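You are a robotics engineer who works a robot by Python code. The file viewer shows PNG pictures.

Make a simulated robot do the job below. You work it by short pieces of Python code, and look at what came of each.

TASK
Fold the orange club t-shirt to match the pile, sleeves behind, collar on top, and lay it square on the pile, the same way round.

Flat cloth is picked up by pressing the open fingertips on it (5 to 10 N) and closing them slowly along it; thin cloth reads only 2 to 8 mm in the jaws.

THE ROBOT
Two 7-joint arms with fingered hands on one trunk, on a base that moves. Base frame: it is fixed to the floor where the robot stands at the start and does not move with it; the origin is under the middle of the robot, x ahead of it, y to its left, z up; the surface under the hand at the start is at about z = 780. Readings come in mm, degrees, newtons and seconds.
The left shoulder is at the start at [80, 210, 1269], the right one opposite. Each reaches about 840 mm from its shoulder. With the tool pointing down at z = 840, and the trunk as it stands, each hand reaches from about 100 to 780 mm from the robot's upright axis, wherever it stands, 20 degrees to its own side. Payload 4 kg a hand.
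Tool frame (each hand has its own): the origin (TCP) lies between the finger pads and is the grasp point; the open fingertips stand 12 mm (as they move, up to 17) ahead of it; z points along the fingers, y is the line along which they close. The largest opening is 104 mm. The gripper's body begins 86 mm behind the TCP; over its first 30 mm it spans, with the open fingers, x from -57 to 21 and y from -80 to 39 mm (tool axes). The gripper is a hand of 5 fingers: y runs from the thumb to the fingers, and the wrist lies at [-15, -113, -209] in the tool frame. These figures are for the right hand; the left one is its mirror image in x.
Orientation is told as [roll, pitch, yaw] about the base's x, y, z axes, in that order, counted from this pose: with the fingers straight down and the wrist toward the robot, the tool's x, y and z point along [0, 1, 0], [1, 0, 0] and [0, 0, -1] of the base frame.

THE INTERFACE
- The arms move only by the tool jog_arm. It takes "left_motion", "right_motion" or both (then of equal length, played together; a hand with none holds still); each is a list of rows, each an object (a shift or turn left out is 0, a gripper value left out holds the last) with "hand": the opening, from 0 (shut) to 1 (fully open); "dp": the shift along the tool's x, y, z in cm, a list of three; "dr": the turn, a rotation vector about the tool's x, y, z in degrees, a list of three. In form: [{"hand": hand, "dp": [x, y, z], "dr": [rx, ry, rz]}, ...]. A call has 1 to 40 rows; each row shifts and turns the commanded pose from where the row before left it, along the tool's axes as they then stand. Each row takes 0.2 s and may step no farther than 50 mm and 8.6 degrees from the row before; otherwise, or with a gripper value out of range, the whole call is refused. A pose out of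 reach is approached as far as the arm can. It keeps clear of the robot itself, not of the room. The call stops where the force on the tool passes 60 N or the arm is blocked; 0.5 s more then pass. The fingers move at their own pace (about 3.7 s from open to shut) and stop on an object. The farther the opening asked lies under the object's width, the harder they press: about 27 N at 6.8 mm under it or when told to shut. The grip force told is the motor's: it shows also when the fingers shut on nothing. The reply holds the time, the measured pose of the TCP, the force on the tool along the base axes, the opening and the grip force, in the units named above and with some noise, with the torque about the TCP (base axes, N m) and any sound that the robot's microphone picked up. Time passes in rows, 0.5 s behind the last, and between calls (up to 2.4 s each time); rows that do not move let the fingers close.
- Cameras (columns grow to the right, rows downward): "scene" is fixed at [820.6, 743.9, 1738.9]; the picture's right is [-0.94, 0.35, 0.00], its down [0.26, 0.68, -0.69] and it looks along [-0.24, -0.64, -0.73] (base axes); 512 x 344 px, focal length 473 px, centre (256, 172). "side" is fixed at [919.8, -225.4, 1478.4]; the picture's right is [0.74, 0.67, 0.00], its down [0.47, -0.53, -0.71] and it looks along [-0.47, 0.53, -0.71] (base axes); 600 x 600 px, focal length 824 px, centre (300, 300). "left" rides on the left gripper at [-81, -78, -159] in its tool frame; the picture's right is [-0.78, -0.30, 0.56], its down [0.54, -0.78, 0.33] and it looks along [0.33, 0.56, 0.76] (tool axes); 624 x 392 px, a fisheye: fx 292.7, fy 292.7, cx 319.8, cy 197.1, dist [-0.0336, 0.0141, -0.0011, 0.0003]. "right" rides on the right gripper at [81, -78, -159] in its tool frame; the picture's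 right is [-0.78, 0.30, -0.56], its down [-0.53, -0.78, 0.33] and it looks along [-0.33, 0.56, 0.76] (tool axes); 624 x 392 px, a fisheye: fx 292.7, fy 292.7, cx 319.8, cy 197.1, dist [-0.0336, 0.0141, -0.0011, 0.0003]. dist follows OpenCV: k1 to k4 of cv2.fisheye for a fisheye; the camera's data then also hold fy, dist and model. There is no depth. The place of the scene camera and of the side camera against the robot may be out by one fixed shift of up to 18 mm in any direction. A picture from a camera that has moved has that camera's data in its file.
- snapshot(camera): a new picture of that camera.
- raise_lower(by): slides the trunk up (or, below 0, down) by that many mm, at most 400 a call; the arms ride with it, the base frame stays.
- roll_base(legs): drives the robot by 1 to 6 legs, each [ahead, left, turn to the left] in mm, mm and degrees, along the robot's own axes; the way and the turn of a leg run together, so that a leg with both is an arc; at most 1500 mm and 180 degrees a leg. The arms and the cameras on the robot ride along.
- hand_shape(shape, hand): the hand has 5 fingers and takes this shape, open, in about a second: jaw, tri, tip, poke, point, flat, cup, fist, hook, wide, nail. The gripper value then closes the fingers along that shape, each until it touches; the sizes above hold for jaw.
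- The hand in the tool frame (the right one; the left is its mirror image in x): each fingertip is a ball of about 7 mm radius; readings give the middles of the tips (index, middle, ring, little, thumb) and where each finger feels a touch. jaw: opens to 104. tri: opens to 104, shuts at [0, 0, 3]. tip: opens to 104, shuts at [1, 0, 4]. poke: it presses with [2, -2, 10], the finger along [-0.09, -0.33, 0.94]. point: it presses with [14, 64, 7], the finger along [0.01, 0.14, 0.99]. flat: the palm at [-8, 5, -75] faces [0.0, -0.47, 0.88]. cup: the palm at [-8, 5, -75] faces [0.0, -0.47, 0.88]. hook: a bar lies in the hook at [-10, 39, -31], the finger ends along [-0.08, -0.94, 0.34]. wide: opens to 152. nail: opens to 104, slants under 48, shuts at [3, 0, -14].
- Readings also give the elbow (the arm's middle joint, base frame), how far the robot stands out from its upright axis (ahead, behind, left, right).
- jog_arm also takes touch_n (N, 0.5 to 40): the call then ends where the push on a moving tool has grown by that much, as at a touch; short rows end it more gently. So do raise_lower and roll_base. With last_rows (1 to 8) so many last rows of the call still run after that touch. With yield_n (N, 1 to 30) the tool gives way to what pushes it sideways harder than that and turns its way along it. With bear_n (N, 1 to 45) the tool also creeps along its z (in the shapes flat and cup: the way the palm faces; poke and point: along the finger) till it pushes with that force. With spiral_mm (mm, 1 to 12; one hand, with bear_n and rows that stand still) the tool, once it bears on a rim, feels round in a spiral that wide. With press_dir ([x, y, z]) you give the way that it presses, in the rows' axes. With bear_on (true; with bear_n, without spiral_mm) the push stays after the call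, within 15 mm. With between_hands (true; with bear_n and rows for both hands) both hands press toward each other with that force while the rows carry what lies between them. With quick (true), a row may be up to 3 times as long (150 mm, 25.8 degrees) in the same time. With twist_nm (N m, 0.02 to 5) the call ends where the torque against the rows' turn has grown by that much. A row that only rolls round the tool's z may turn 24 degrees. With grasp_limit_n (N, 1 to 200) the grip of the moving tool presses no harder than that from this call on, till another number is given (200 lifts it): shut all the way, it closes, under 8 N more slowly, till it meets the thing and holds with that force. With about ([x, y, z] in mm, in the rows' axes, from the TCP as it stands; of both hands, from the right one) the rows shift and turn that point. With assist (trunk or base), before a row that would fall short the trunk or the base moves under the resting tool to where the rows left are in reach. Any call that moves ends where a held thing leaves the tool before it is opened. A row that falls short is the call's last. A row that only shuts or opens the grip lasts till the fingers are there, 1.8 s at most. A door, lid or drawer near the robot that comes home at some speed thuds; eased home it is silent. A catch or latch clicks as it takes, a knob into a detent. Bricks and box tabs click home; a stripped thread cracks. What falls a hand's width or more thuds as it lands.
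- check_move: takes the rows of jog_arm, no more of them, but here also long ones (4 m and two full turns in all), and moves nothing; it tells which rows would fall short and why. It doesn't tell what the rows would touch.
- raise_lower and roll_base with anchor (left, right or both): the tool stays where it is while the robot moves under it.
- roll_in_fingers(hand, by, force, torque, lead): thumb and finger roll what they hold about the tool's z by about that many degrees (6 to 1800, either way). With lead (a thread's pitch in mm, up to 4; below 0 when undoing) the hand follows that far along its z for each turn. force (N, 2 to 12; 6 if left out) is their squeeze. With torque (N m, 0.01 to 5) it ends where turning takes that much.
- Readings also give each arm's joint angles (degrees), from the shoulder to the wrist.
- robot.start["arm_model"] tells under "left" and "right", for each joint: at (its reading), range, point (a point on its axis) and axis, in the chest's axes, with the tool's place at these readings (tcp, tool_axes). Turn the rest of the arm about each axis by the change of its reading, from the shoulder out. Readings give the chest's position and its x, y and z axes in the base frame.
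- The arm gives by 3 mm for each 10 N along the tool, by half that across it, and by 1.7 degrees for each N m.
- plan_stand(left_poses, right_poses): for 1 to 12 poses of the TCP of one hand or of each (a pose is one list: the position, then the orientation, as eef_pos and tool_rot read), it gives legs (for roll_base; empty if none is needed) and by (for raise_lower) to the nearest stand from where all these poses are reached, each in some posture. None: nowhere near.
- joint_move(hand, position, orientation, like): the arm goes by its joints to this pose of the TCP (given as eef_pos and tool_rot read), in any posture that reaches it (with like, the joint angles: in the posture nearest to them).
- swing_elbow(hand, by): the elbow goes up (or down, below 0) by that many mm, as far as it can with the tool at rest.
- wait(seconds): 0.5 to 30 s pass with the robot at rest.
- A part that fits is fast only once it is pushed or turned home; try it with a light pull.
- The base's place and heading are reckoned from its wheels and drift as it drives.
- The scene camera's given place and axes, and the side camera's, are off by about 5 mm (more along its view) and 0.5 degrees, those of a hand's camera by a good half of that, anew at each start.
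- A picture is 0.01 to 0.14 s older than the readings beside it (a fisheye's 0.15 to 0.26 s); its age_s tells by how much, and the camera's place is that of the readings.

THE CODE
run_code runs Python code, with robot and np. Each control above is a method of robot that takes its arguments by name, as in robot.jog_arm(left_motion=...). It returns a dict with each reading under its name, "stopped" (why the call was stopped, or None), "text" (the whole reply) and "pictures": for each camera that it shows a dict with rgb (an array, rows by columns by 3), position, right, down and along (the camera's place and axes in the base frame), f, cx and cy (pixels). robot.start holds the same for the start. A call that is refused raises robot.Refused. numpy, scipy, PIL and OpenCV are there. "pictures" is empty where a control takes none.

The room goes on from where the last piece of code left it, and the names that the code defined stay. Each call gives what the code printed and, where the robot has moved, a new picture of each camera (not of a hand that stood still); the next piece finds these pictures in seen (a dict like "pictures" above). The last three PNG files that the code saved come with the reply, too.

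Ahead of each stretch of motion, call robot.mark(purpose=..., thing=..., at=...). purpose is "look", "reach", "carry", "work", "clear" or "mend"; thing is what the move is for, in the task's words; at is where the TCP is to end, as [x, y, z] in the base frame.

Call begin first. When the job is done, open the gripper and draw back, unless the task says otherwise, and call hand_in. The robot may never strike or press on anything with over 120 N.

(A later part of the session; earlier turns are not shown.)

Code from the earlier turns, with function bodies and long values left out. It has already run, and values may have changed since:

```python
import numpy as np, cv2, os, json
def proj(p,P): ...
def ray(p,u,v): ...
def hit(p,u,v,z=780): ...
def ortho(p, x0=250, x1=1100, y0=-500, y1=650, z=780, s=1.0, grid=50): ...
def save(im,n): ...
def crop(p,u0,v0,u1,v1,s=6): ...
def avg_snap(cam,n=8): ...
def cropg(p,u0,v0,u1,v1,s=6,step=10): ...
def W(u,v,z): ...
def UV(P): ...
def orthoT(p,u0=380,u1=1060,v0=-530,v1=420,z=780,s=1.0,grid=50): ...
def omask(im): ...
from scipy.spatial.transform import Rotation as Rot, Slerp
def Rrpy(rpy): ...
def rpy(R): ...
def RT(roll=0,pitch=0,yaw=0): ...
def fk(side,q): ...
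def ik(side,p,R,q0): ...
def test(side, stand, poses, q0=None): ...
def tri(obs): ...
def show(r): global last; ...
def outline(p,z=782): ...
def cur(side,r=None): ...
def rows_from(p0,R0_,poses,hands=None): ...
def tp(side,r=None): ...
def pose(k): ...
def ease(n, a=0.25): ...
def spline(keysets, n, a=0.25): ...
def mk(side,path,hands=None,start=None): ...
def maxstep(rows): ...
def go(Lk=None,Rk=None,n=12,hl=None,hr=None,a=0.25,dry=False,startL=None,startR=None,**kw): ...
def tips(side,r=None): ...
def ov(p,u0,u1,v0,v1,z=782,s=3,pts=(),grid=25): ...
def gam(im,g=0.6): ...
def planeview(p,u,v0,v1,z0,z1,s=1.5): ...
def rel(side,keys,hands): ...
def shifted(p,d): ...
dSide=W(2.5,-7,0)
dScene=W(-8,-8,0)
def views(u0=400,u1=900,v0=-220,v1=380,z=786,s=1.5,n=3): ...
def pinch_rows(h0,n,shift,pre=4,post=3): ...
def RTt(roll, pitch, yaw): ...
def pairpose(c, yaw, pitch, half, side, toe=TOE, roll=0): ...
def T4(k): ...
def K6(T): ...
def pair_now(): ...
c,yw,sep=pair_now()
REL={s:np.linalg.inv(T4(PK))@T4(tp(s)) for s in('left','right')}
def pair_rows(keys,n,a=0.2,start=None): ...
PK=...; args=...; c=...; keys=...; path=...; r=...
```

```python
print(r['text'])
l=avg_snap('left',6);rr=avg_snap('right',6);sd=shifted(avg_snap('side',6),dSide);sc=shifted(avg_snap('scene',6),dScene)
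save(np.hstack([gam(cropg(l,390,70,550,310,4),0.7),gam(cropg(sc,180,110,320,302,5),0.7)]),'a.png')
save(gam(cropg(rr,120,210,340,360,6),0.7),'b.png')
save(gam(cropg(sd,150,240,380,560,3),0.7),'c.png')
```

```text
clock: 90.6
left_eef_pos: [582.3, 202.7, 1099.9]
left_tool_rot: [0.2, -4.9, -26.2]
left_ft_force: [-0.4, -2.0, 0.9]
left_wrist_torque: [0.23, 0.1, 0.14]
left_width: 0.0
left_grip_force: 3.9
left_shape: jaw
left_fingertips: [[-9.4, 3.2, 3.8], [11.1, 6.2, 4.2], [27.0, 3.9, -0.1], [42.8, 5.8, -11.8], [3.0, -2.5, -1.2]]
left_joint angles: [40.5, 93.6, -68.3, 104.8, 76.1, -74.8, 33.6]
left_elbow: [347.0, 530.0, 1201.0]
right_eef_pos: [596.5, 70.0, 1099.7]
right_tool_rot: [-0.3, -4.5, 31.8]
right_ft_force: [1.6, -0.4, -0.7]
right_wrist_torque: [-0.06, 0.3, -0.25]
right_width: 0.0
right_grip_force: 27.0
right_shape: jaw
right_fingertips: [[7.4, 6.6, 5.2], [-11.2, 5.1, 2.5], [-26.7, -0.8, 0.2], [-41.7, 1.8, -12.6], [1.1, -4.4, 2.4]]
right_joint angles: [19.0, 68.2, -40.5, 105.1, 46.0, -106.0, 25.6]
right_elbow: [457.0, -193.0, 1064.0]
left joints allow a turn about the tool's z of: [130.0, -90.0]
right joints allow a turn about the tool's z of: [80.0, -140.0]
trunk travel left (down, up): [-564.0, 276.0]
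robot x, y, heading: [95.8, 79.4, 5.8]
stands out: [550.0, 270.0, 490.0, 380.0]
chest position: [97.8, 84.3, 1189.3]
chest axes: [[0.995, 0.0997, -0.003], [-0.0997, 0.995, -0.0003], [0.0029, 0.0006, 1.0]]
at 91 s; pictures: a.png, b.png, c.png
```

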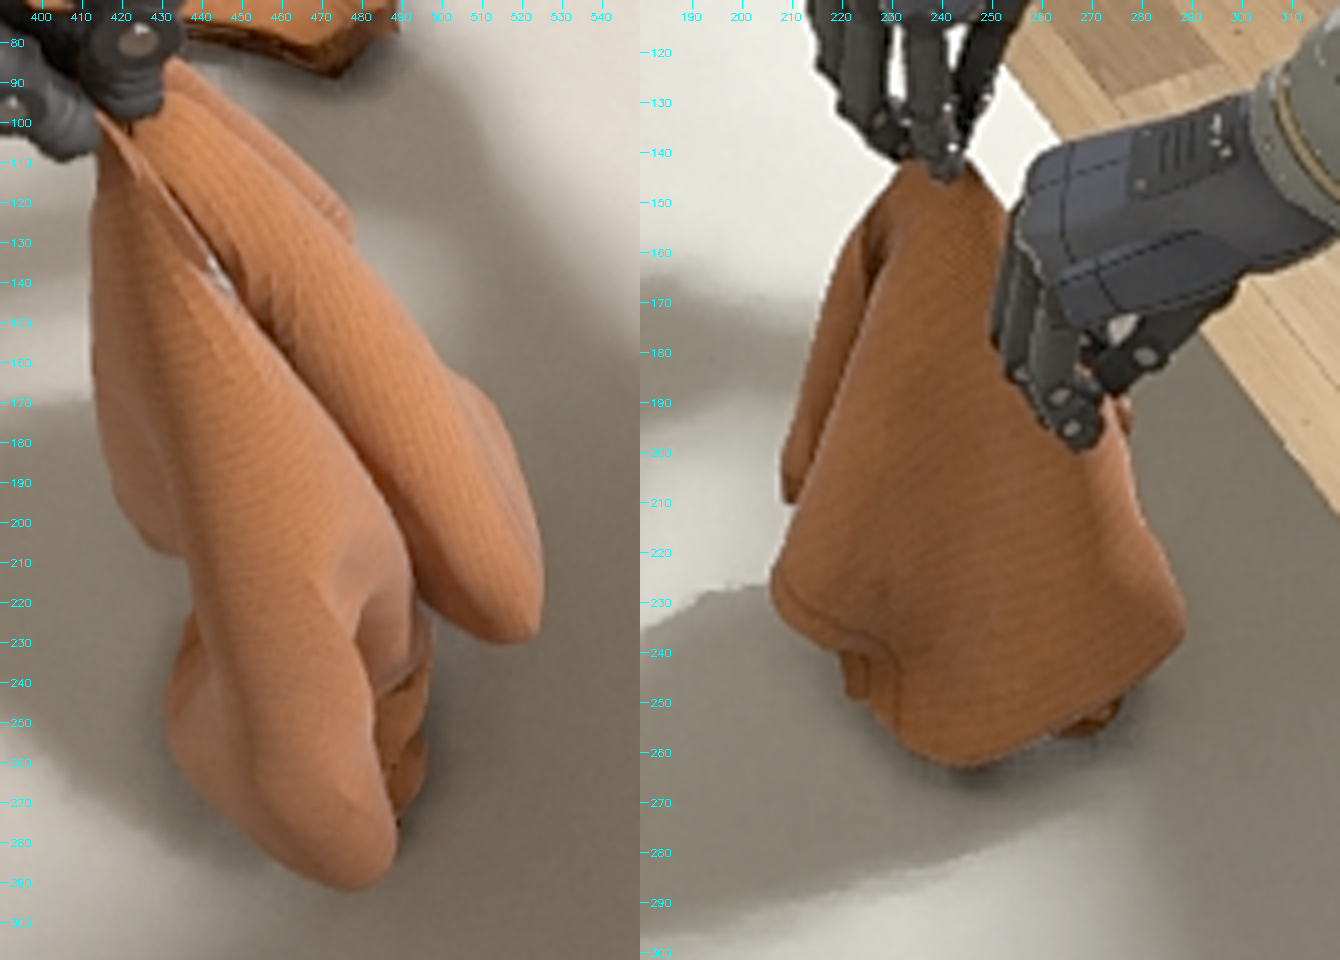

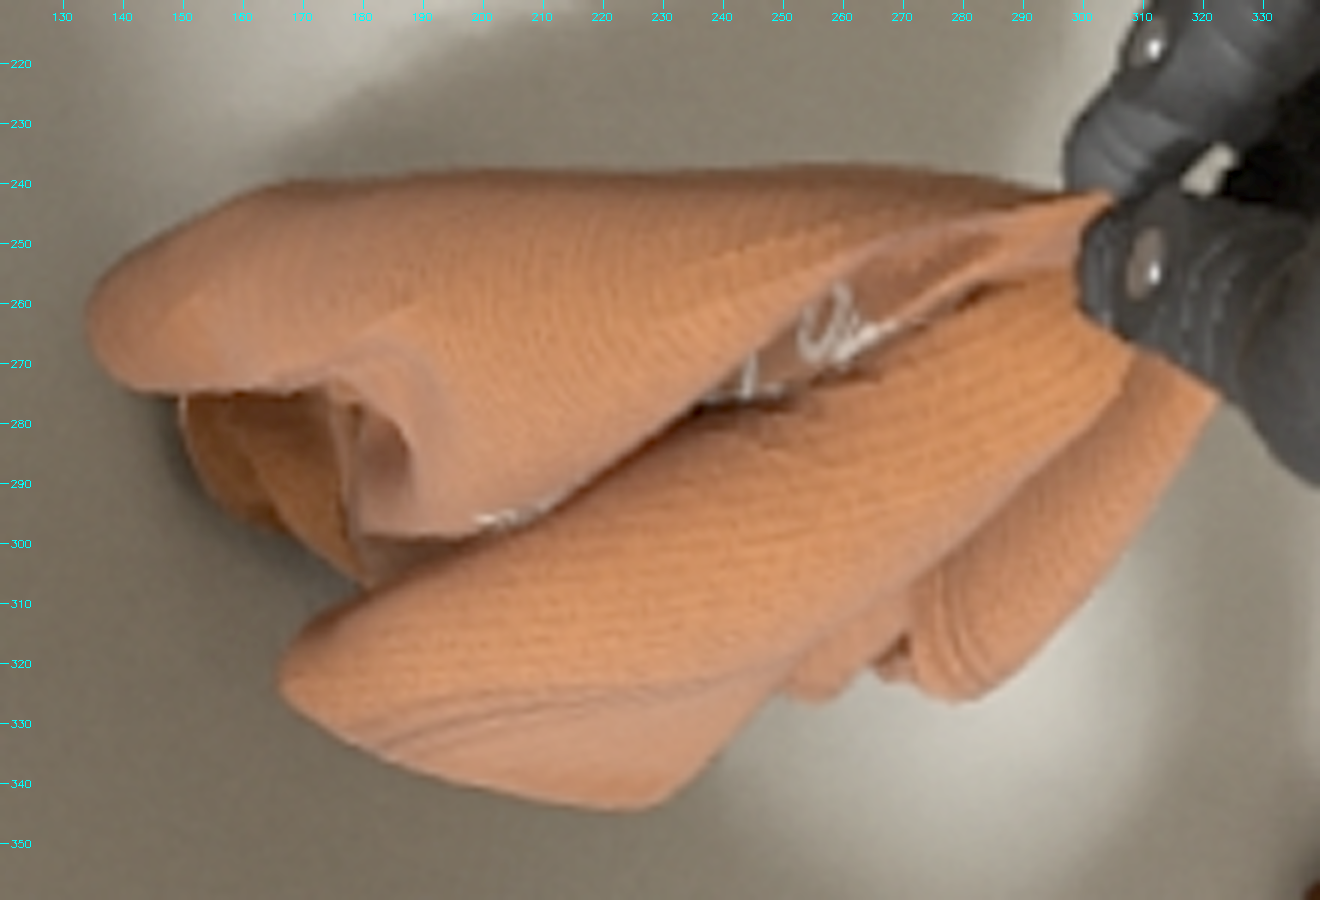

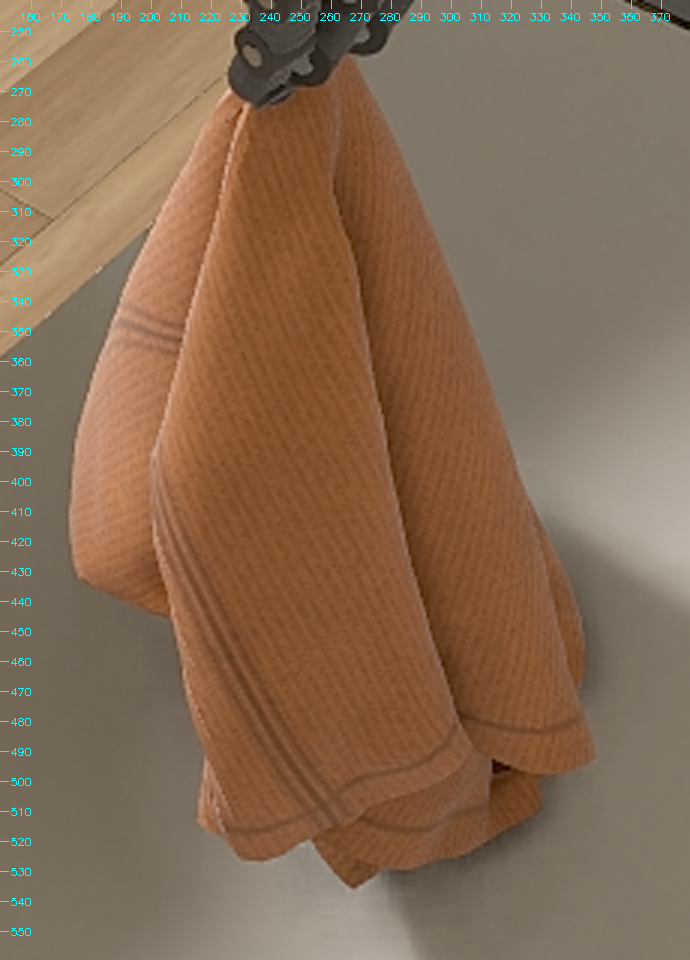

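```python
def raypts(p,u,v,zs): return [np.round(UV(hit(p,u,v,z))) for z in zs]
for name,o in dict(midcorner=[(l,(478,291)),(rr,(134,264)),(sc,(289,236))],lobe2=[(l,(520,229)),(rr,(166,323))],hemfar=[(sc,(207,226)),(sd,(345,470))],hemcornerF1=[(sc,(240,261)),(l,(432,248))],hem3=[(sc,(209,210)),(sd,(348,492))],low=[(sc,(268,256)),(l,(495,262)),(rr,(160,293))]).items():
    X,e=tri(o);print(name,np.round(UV(X)),e)
print(raypts(sd,268,535,[782,800,820]))
print(raypts(sc,245,262,[782,800,820,850]))
```

```text
midcorner [533. 104. 844.] [array([2.6, 2.2]), array([ 0.6, -1.8]), array([-1.5, -0.4])]
lobe2 [516.  19. 904.] [array([1.2, 0.4]), array([ 0.9, -0.9])]
hemfar [694.  18. 876.] [array([ 0.8, -0.5]), array([2. , 1.4])]
hemcornerF1 [649.  80. 789.] [array([-1.8, -1.1]), array([0.5, 2.9])]
hem3 [694.  -6. 892.] [array([-5.9,  3.8]), array([-15.6, -11.6])]
low [556.  48. 706.] [array([-1.5, -1.6]), array([-2.7,  5.6]), array([1.4, 3.4])]
[array([642., -30., 782.]), array([648., -37., 800.]), array([656., -46., 820.])]
[array([635.,  88., 782.]), array([640.,  99., 800.]), array([645., 110., 820.]), array([653., 128., 850.])]
at 91 s; pictures: none, as the robot has not moved
```

```python
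robot.mark(purpose='mend',thing='orange club t-shirt',at=list(W(575,-235,815)))
k=tp('left')
r=go([(590,170,1075,0,-5,-25),(575,200,1050,0,-5,-20)],[(596,-40,1070,0,-5,26),(586,-140,945,0,-5,30),(578,-210,848,0,-5,34),(575,-235,822,0,-5,35)],n=20,hl=0.4)
```

```text
Traceback (most recent call last):
  File "code42", line 4, in <module>
    r=go([(590,170,1075,0,-5,-25),(575,200,1050,0,-5,-20)],[(596,-40,1070,0,-5,26),(586,-140,945,0,-5,30),(578,-210,848,0,-5,34),(575,-235,822,0,-5,35)],n=20,hl=0.4)
  File "code8", line 6, in go
    paths=spline(sets,n,a);args={}
  File "code6", line 36, in spline
    d=np.max([np.maximum(np.linalg.norm(np.diff(k[:,:3],axis=0),axis=1),4*np.linalg.norm(np.diff(k[:,3:],axis=0),axis=1)) for k in ks],axis=0)
ValueError: setting an array element with a sequence. The requested array has an inhomogeneous shape after 1 dimensions. The detected shape was (2,) + inhomogeneous part.
at 91 s; pictures: none, as the robot has not moved
```

```python
r=go([(598,148,1095,0,-5,-31),(592,165,1078,0,-5,-27),(586,180,1062,0,-5,-23),(583,186,1055,0,-5,-21)],[(596,-40,1070,0,-5,26),(586,-140,945,0,-5,30),(578,-210,848,0,-5,34),(575,-235,822,0,-5,35)],n=20,hl=0.4)
a,b=views(u0=400,u1=800,v0=-300,v1=250,s=2,z=795)
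```

```text
left max step (np.float64(4.7), np.float64(0.9))
right max step (np.float64(23.3), np.float64(0.8))
every row is in reach
t 95.1 stopped None
left UVZ [ 582.8  185.9 1055. ] rpy [ -0.4  -4.9 -21.2] F [1.4, -1.2, 2.1] w 41.9 g 0.0 q [49.1, 88.8, -73.5, 114.6, 66.8, -74.9, 45.0] elb [ 366.  522. 1177.]
right UVZ [ 574.9 -235.3  822.4] rpy [ 0.1 -5.2 34.6] F [-0.9, -0.2, -0.4] w 0.0 g 27.3 q [70.2, 24.0, -49.4, 93.1, 51.5, -80.7, -49.2] elb [ 205. -245.  909.]
base [95.8, 79.4, 5.8] chest [ 105.   73. 1188.]
at 95 s; pictures: scene, right, left, side, a.png, b.png
```

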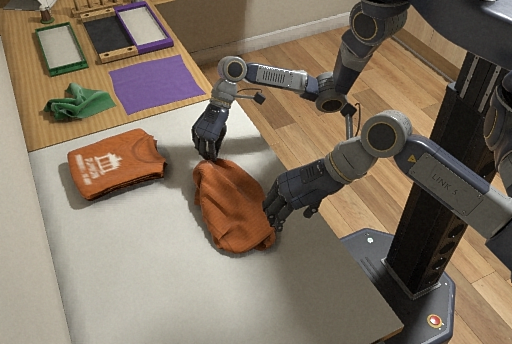

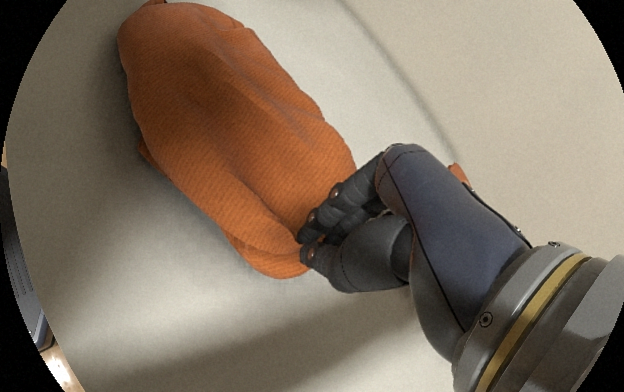

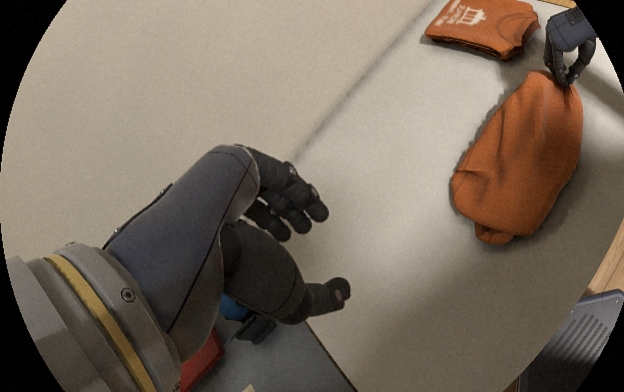

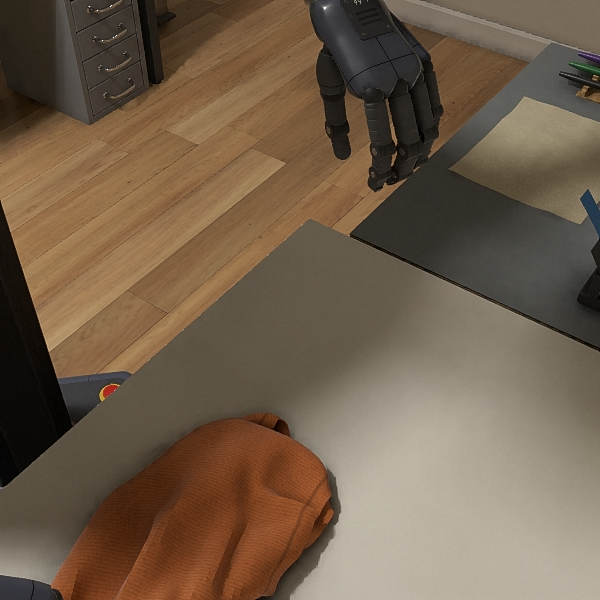

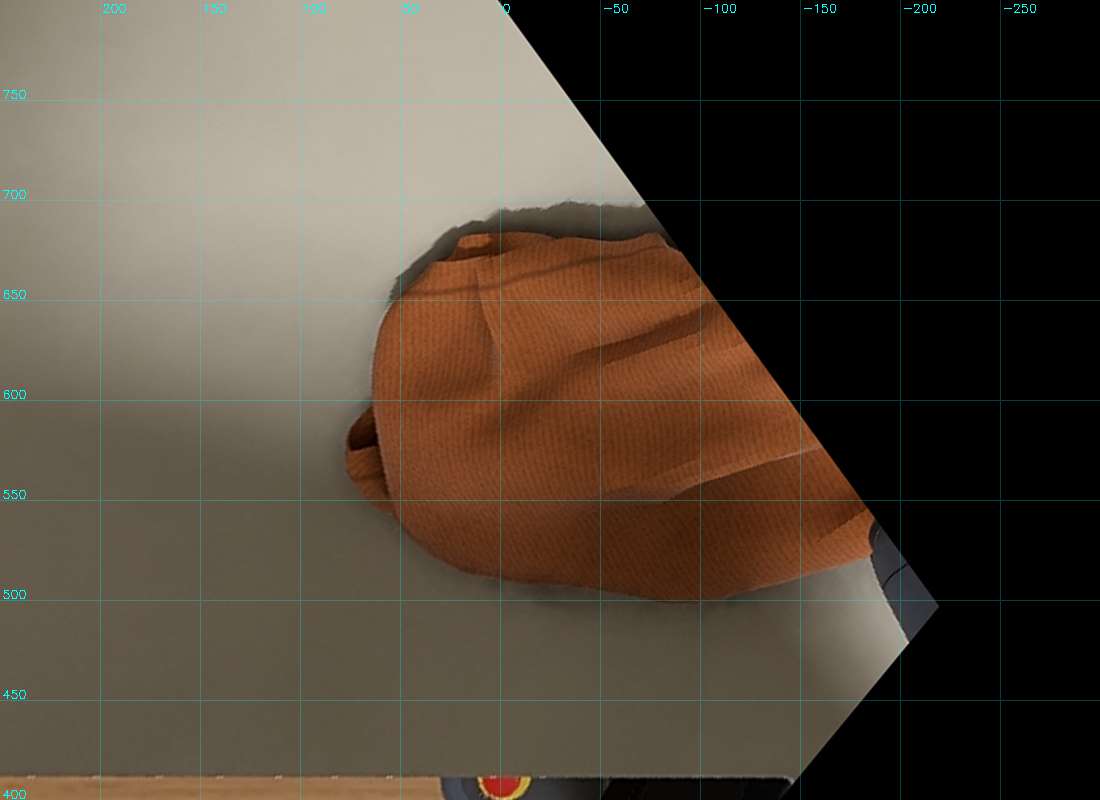

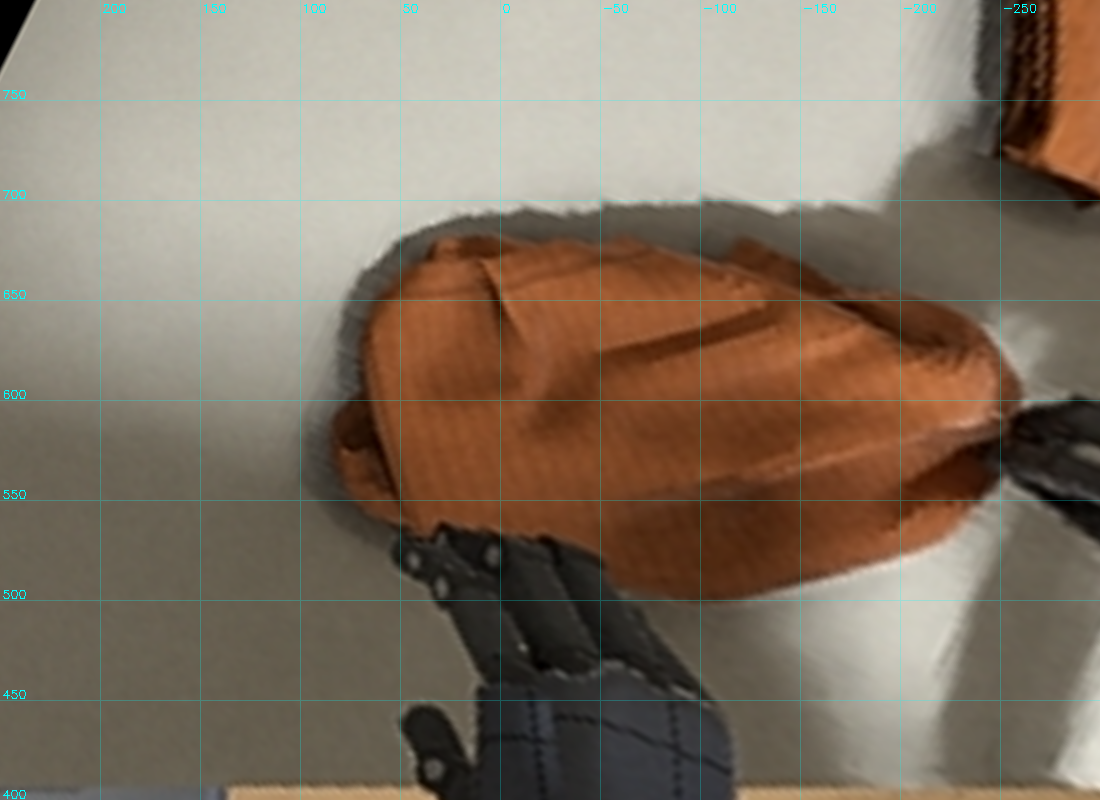

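```python
l=avg_snap('left',8);rr=avg_snap('right',8);sd=shifted(avg_snap('side',8),dSide);sc=shifted(avg_snap('scene',8),dScene)
save(gam(cropg(l,435,60,600,255,6),0.7),'a.png')
save(gam(cropg(sd,160,395,360,600,6),0.7),'b.png')
save(gam(cropg(sc,180,145,290,265,9),0.7),'c.png')
```

```text
at 95 s; pictures: a.png, b.png, c.png
```

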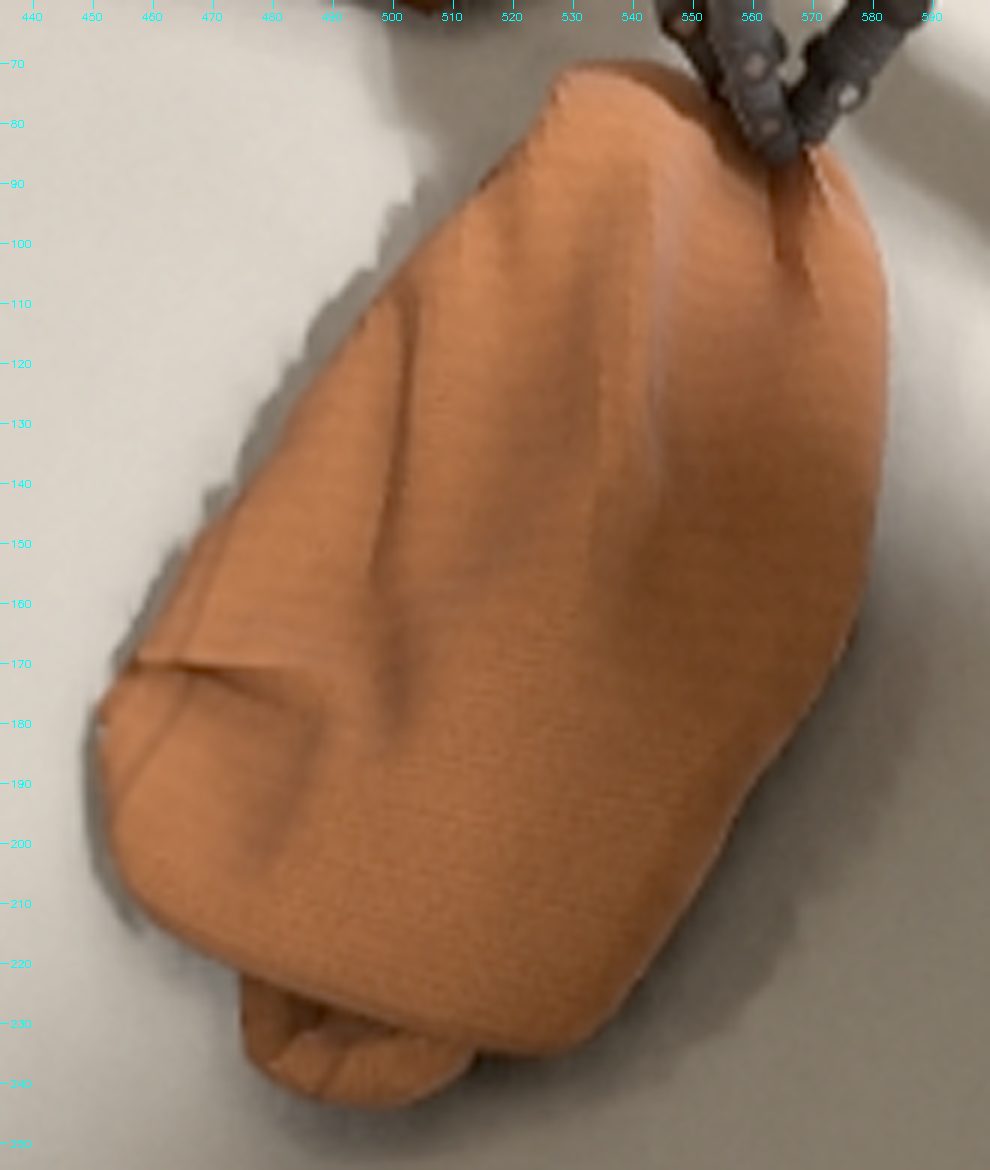

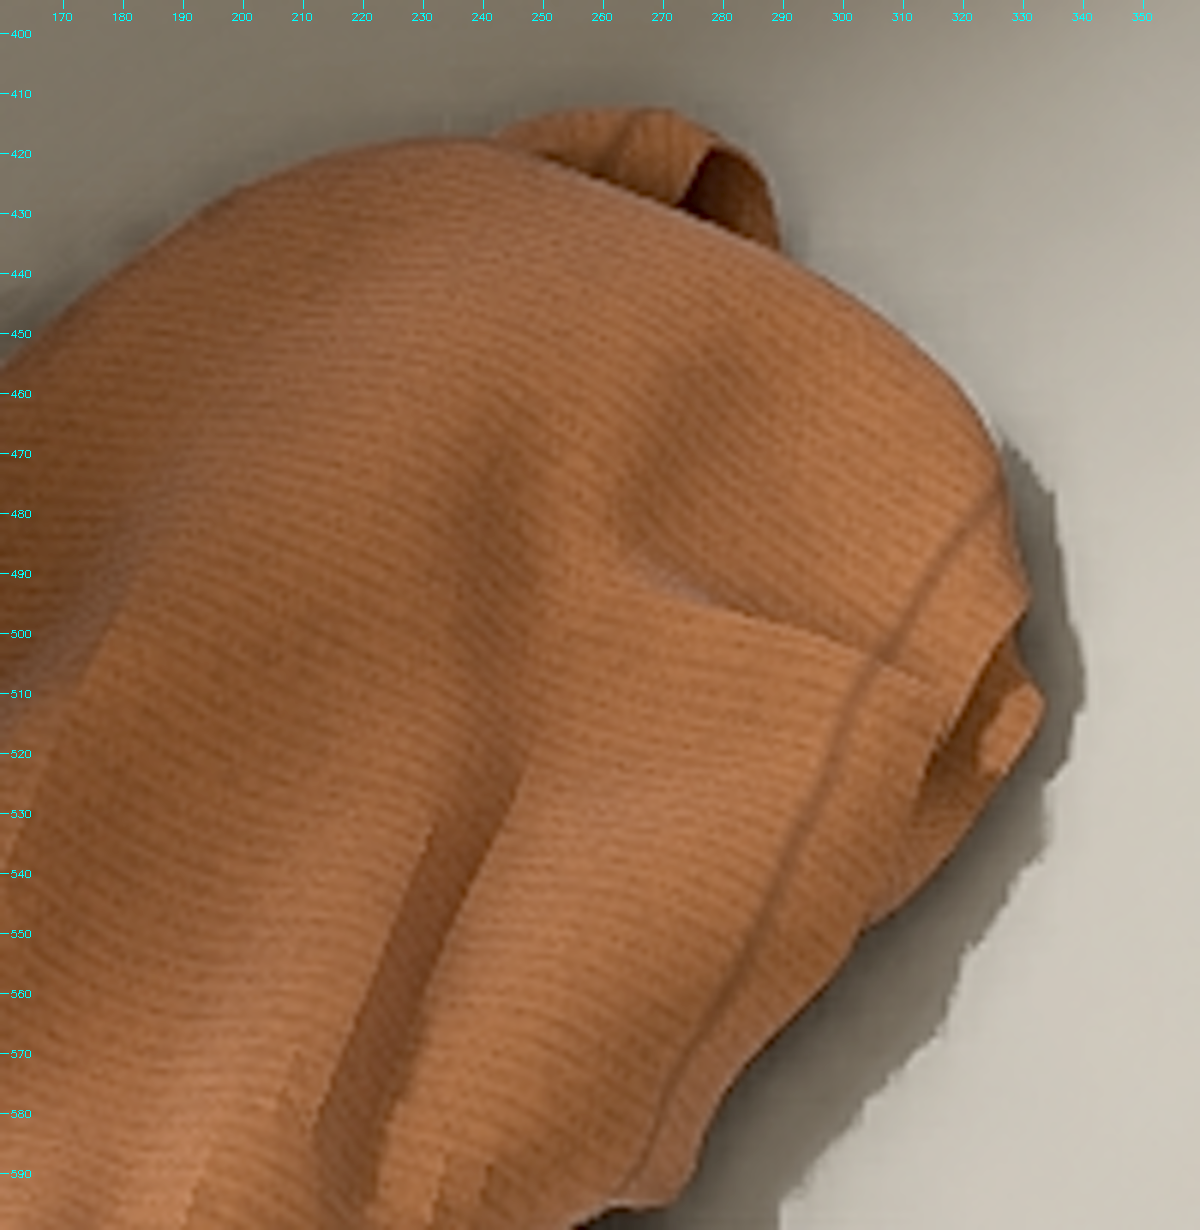

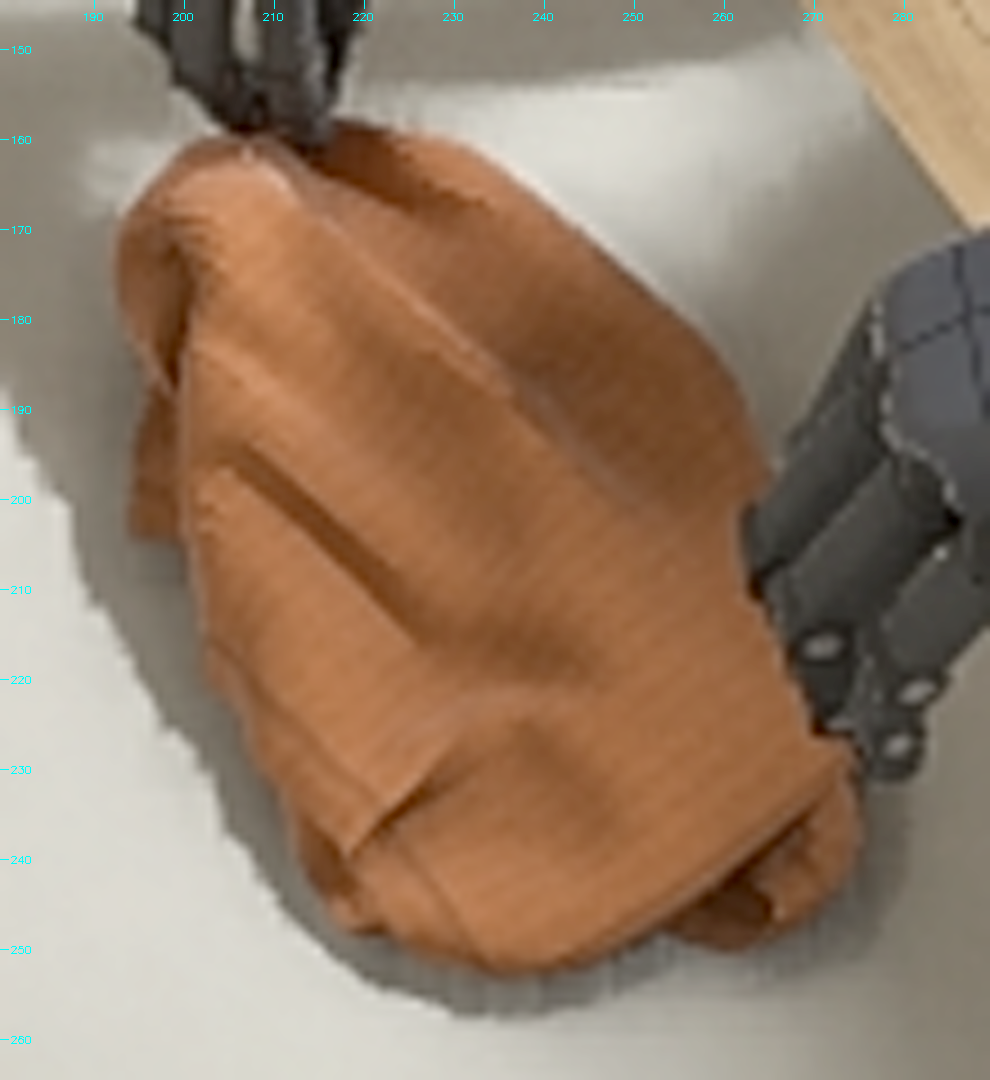

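```python
for name,o in dict(wr=[(l,(457,170)),(sd,(316,510)),(sc,(218.5,239))],corner=[(l,(451,179)),(sd,(331,495)),(sc,(223,248))],cuff=[(l,(488,242)),(sd,(267,413))]).items():
    X,e=tri(o);print(name,np.round(UV(X)),e)
robot.mark(purpose='mend',thing='orange club t-shirt',at=list(W(645,25,805)))
n=20
hr=[0.45]*n
r0=robot.jog_arm(right_motion=rel('right',[(0,0,0,0,0,0),(0,0,1,0,0,0),(0,0,2,0,0,0),(0,0,4,0,0,0),(0,0,8,0,0,0),(0,2,20,0,0,0),(2,8,40,0,1,2)],[0.45]*7));show(r0)
r=go(None,[(590,-170,900,0,-2,50),(625,-40,900,0,0,78),(644,20,870,0,0,88),(645,25,840,0,0,90)],n=15,hr=0.45)
b=avg_snap('right',3);a=avg_snap('left',3)
save(np.hstack([ov(a,480,720,-80,130,z=805,pts=tips('right')),ov(b,480,720,-80,130,z=805,pts=tips('right'))]),'a.png')
```

```text
wr [670.  10. 801.] [array([0.8, 1. ]), array([ 1.7, -0.3]), array([-0.5, -0.6])]
corner [670.  32. 797.] [array([-0.6,  3.5]), array([0.1, 0.6]), array([-1.4, -1.8])]
cuff [562.  73. 797.] [array([ 0.2, -0. ]), array([ 0.2, -0.1])]
t 97.8 stopped None
left UVZ [ 583.   185.6 1055. ] rpy [ -0.4  -4.9 -21.3] F [1.1, -1.7, 1.4] w 41.9 g 0.1 q [49.1, 88.8, -73.6, 114.6, 66.7, -74.9, 45.0] elb [ 366.  522. 1177.]
right UVZ [ 576.7 -227.   862.2] rpy [-0.5 -4.2 36.6] F [-0.9, -0.3, -1.4] w 46.0 g 0.0 q [68.4, 29.6, -50.2, 96.9, 53.9, -84.7, -43.0] elb [ 217. -270.  922.]
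base [95.8, 79.4, 5.8] chest [ 105.   73. 1189.]
right max step (np.float64(28.5), np.float64(5.5))
every row is in reach
t 101.3 stopped None
left UVZ [ 582.8  186.2 1055.1] rpy [ -0.4  -4.9 -21.3] F [1.0, -1.8, 1.4] w 41.9 g 0.1 q [49.1, 88.7, -73.6, 114.8, 66.7, -74.9, 45.1] elb [ 366.  522. 1177.]
right UVZ [643.2  25.5 840.1] rpy [ 0.4 -0.2 90.4] F [-0.4, -0.6, -0.3] w 46.0 g 0.0 q [19.3, 53.2, -54.0, 60.7, 74.4, -80.7, -65.3] elb [ 396. -230. 1000.]
base [95.8, 79.4, 5.8] chest [ 106.   74. 1189.]
at 101 s; pictures: scene, right, side, a.png
```

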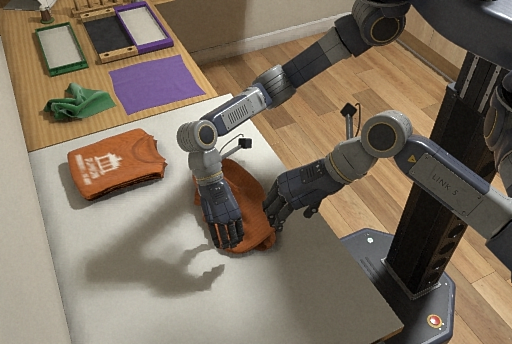

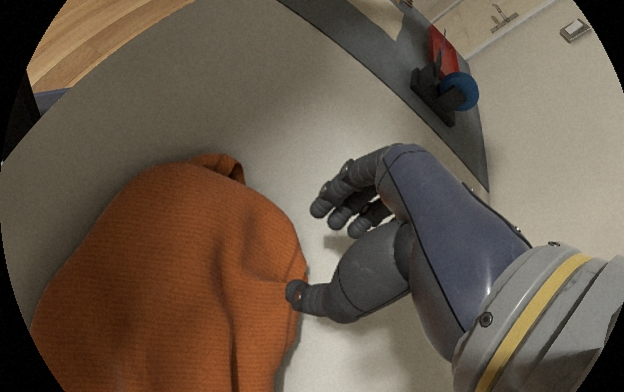

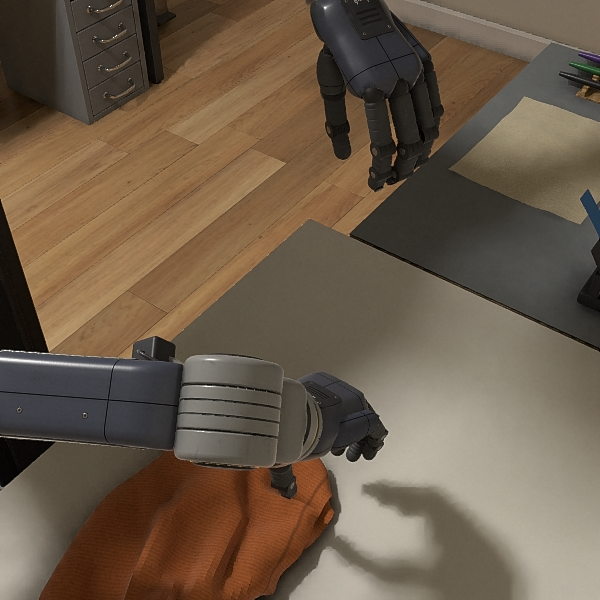

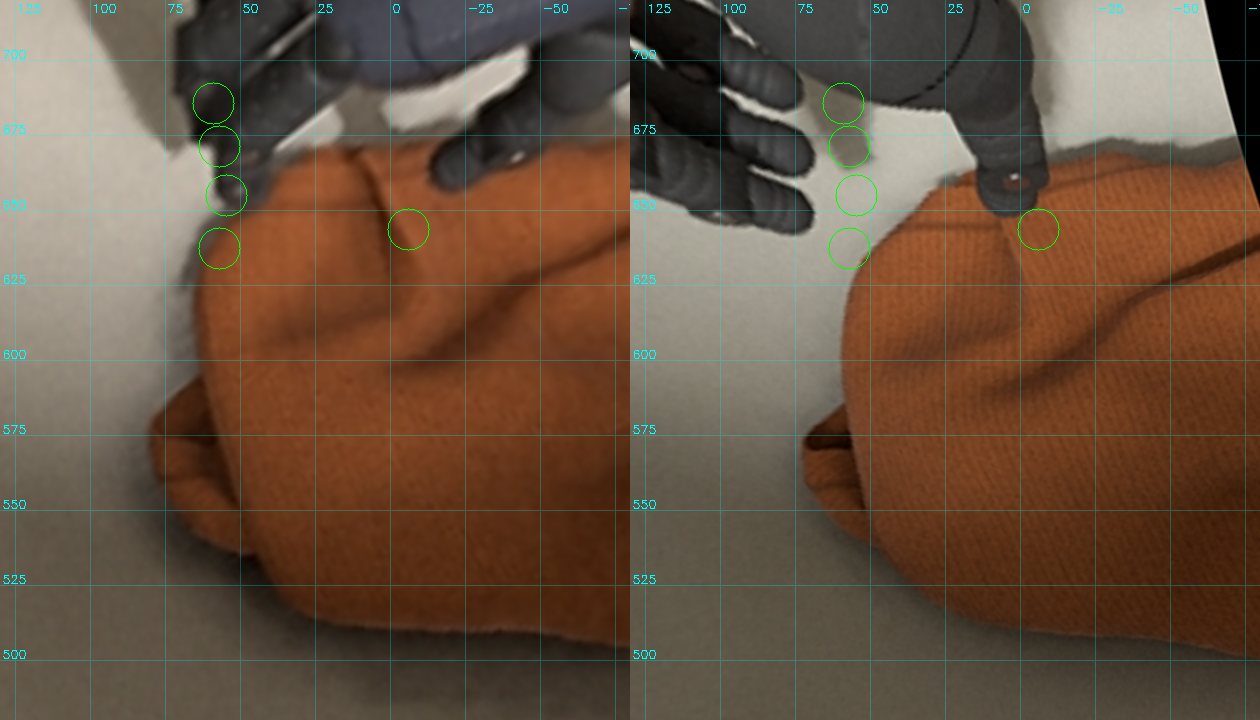

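```python
r=go(None,[(636,17,805,0,0,90)],n=4,a=0)
r=robot.jog_arm(right_motion=pinch_rows(0.45,8,0,pre=6),bear_n=6);show(r);print(r['right_fingertips'])
r=go(None,[(630,10,850,0,0,90),(600,-30,915,0,0,80),(570,-80,965,0,0,68)],n=12)
print(r['right_fingertips'])
l=avg_snap('left',6);sd=shifted(avg_snap('side',6),dSide);sc=shifted(avg_snap('scene',6),dScene)
save(gam(cropg(l,425,40,624,265,5),0.7),'a.png')
save(gam(cropg(sd,110,370,380,600,4),0.7),'b.png')
save(gam(cropg(sc,170,125,300,275,7),0.7),'c.png')
```

```text
right max step (np.float64(9.2), np.float64(0.2))
every row is in reach
t 102.5 stopped None
left UVZ [ 582.8  186.1 1055.1] rpy [ -0.4  -4.9 -21.3] F [1.0, -1.9, 1.4] w 41.9 g 0.1 q [49.1, 88.7, -73.6, 114.7, 66.7, -74.9, 45.1] elb [ 366.  522. 1177.]
right UVZ [636.4  17.1 805.1] rpy [ 0.   0.1 89.9] F [0.1, -1.2, -0.2] w 46.0 g 0.0 q [20.8, 49.2, -54.8, 60.1, 72.2, -78.0, -68.4] elb [ 381. -231.  985.]
base [95.8, 79.4, 5.8] chest [ 106.   74. 1189.]
t 108.2 stopped None
left UVZ [ 582.2  186.1 1055.4] rpy [ -0.4  -4.9 -21.3] F [1.0, -1.9, 0.5] w 41.9 g 0.1 q [49.1, 88.7, -73.6, 114.7, 66.7, -74.8, 45.1] elb [ 366.  522. 1177.]
right UVZ [636.1  17.9 793.9] rpy [-0.1 -0.1 89.8] F [0.0, -1.3, 6.6] w 6.2 g 26.7 q [20.3, 48.4, -54.6, 58.5, 72.0, -76.8, -70.0] elb [ 379. -227.  981.]
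base [95.7, 79.4, 5.8] chest [ 105.   74. 1189.]
[[2.3, 11.4, 3.7], [-11.6, 9.0, 3.5], [-28.7, 6.5, 0.6], [-43.0, 7.3, -12.6], [-0.9, -2.8, -0.2]]
right max step (np.float64(22.7), np.float64(3.5))
every row is in reach
t 111.1 stopped None
left UVZ [ 582.8  185.7 1055.2] rpy [ -0.4  -4.9 -21.3] F [-0.4, -2.6, 0.7] w 41.9 g 0.0 q [49.1, 88.6, -73.7, 114.7, 66.5, -74.8, 45.1] elb [ 366.  522. 1177.]
right UVZ [570.  -80.5 962.5] rpy [-0.4 -0.1 68.2] F [1.1, -0.3, -2.5] w 0.7 g 26.9 q [43.1, 48.8, -48.2, 98.8, 69.4, -97.3, -35.2] elb [ 329. -296.  982.]
base [95.8, 79.4, 5.8] chest [ 105.   74. 1190.]
[[7.0, 10.2, 5.7], [-10.7, 7.8, 3.1], [-26.9, 2.3, 1.2], [-42.4, 3.7, -13.3], [-0.3, -1.4, 1.9]]
at 111 s; pictures: scene, right, side, a.png, b.png, c.png
```

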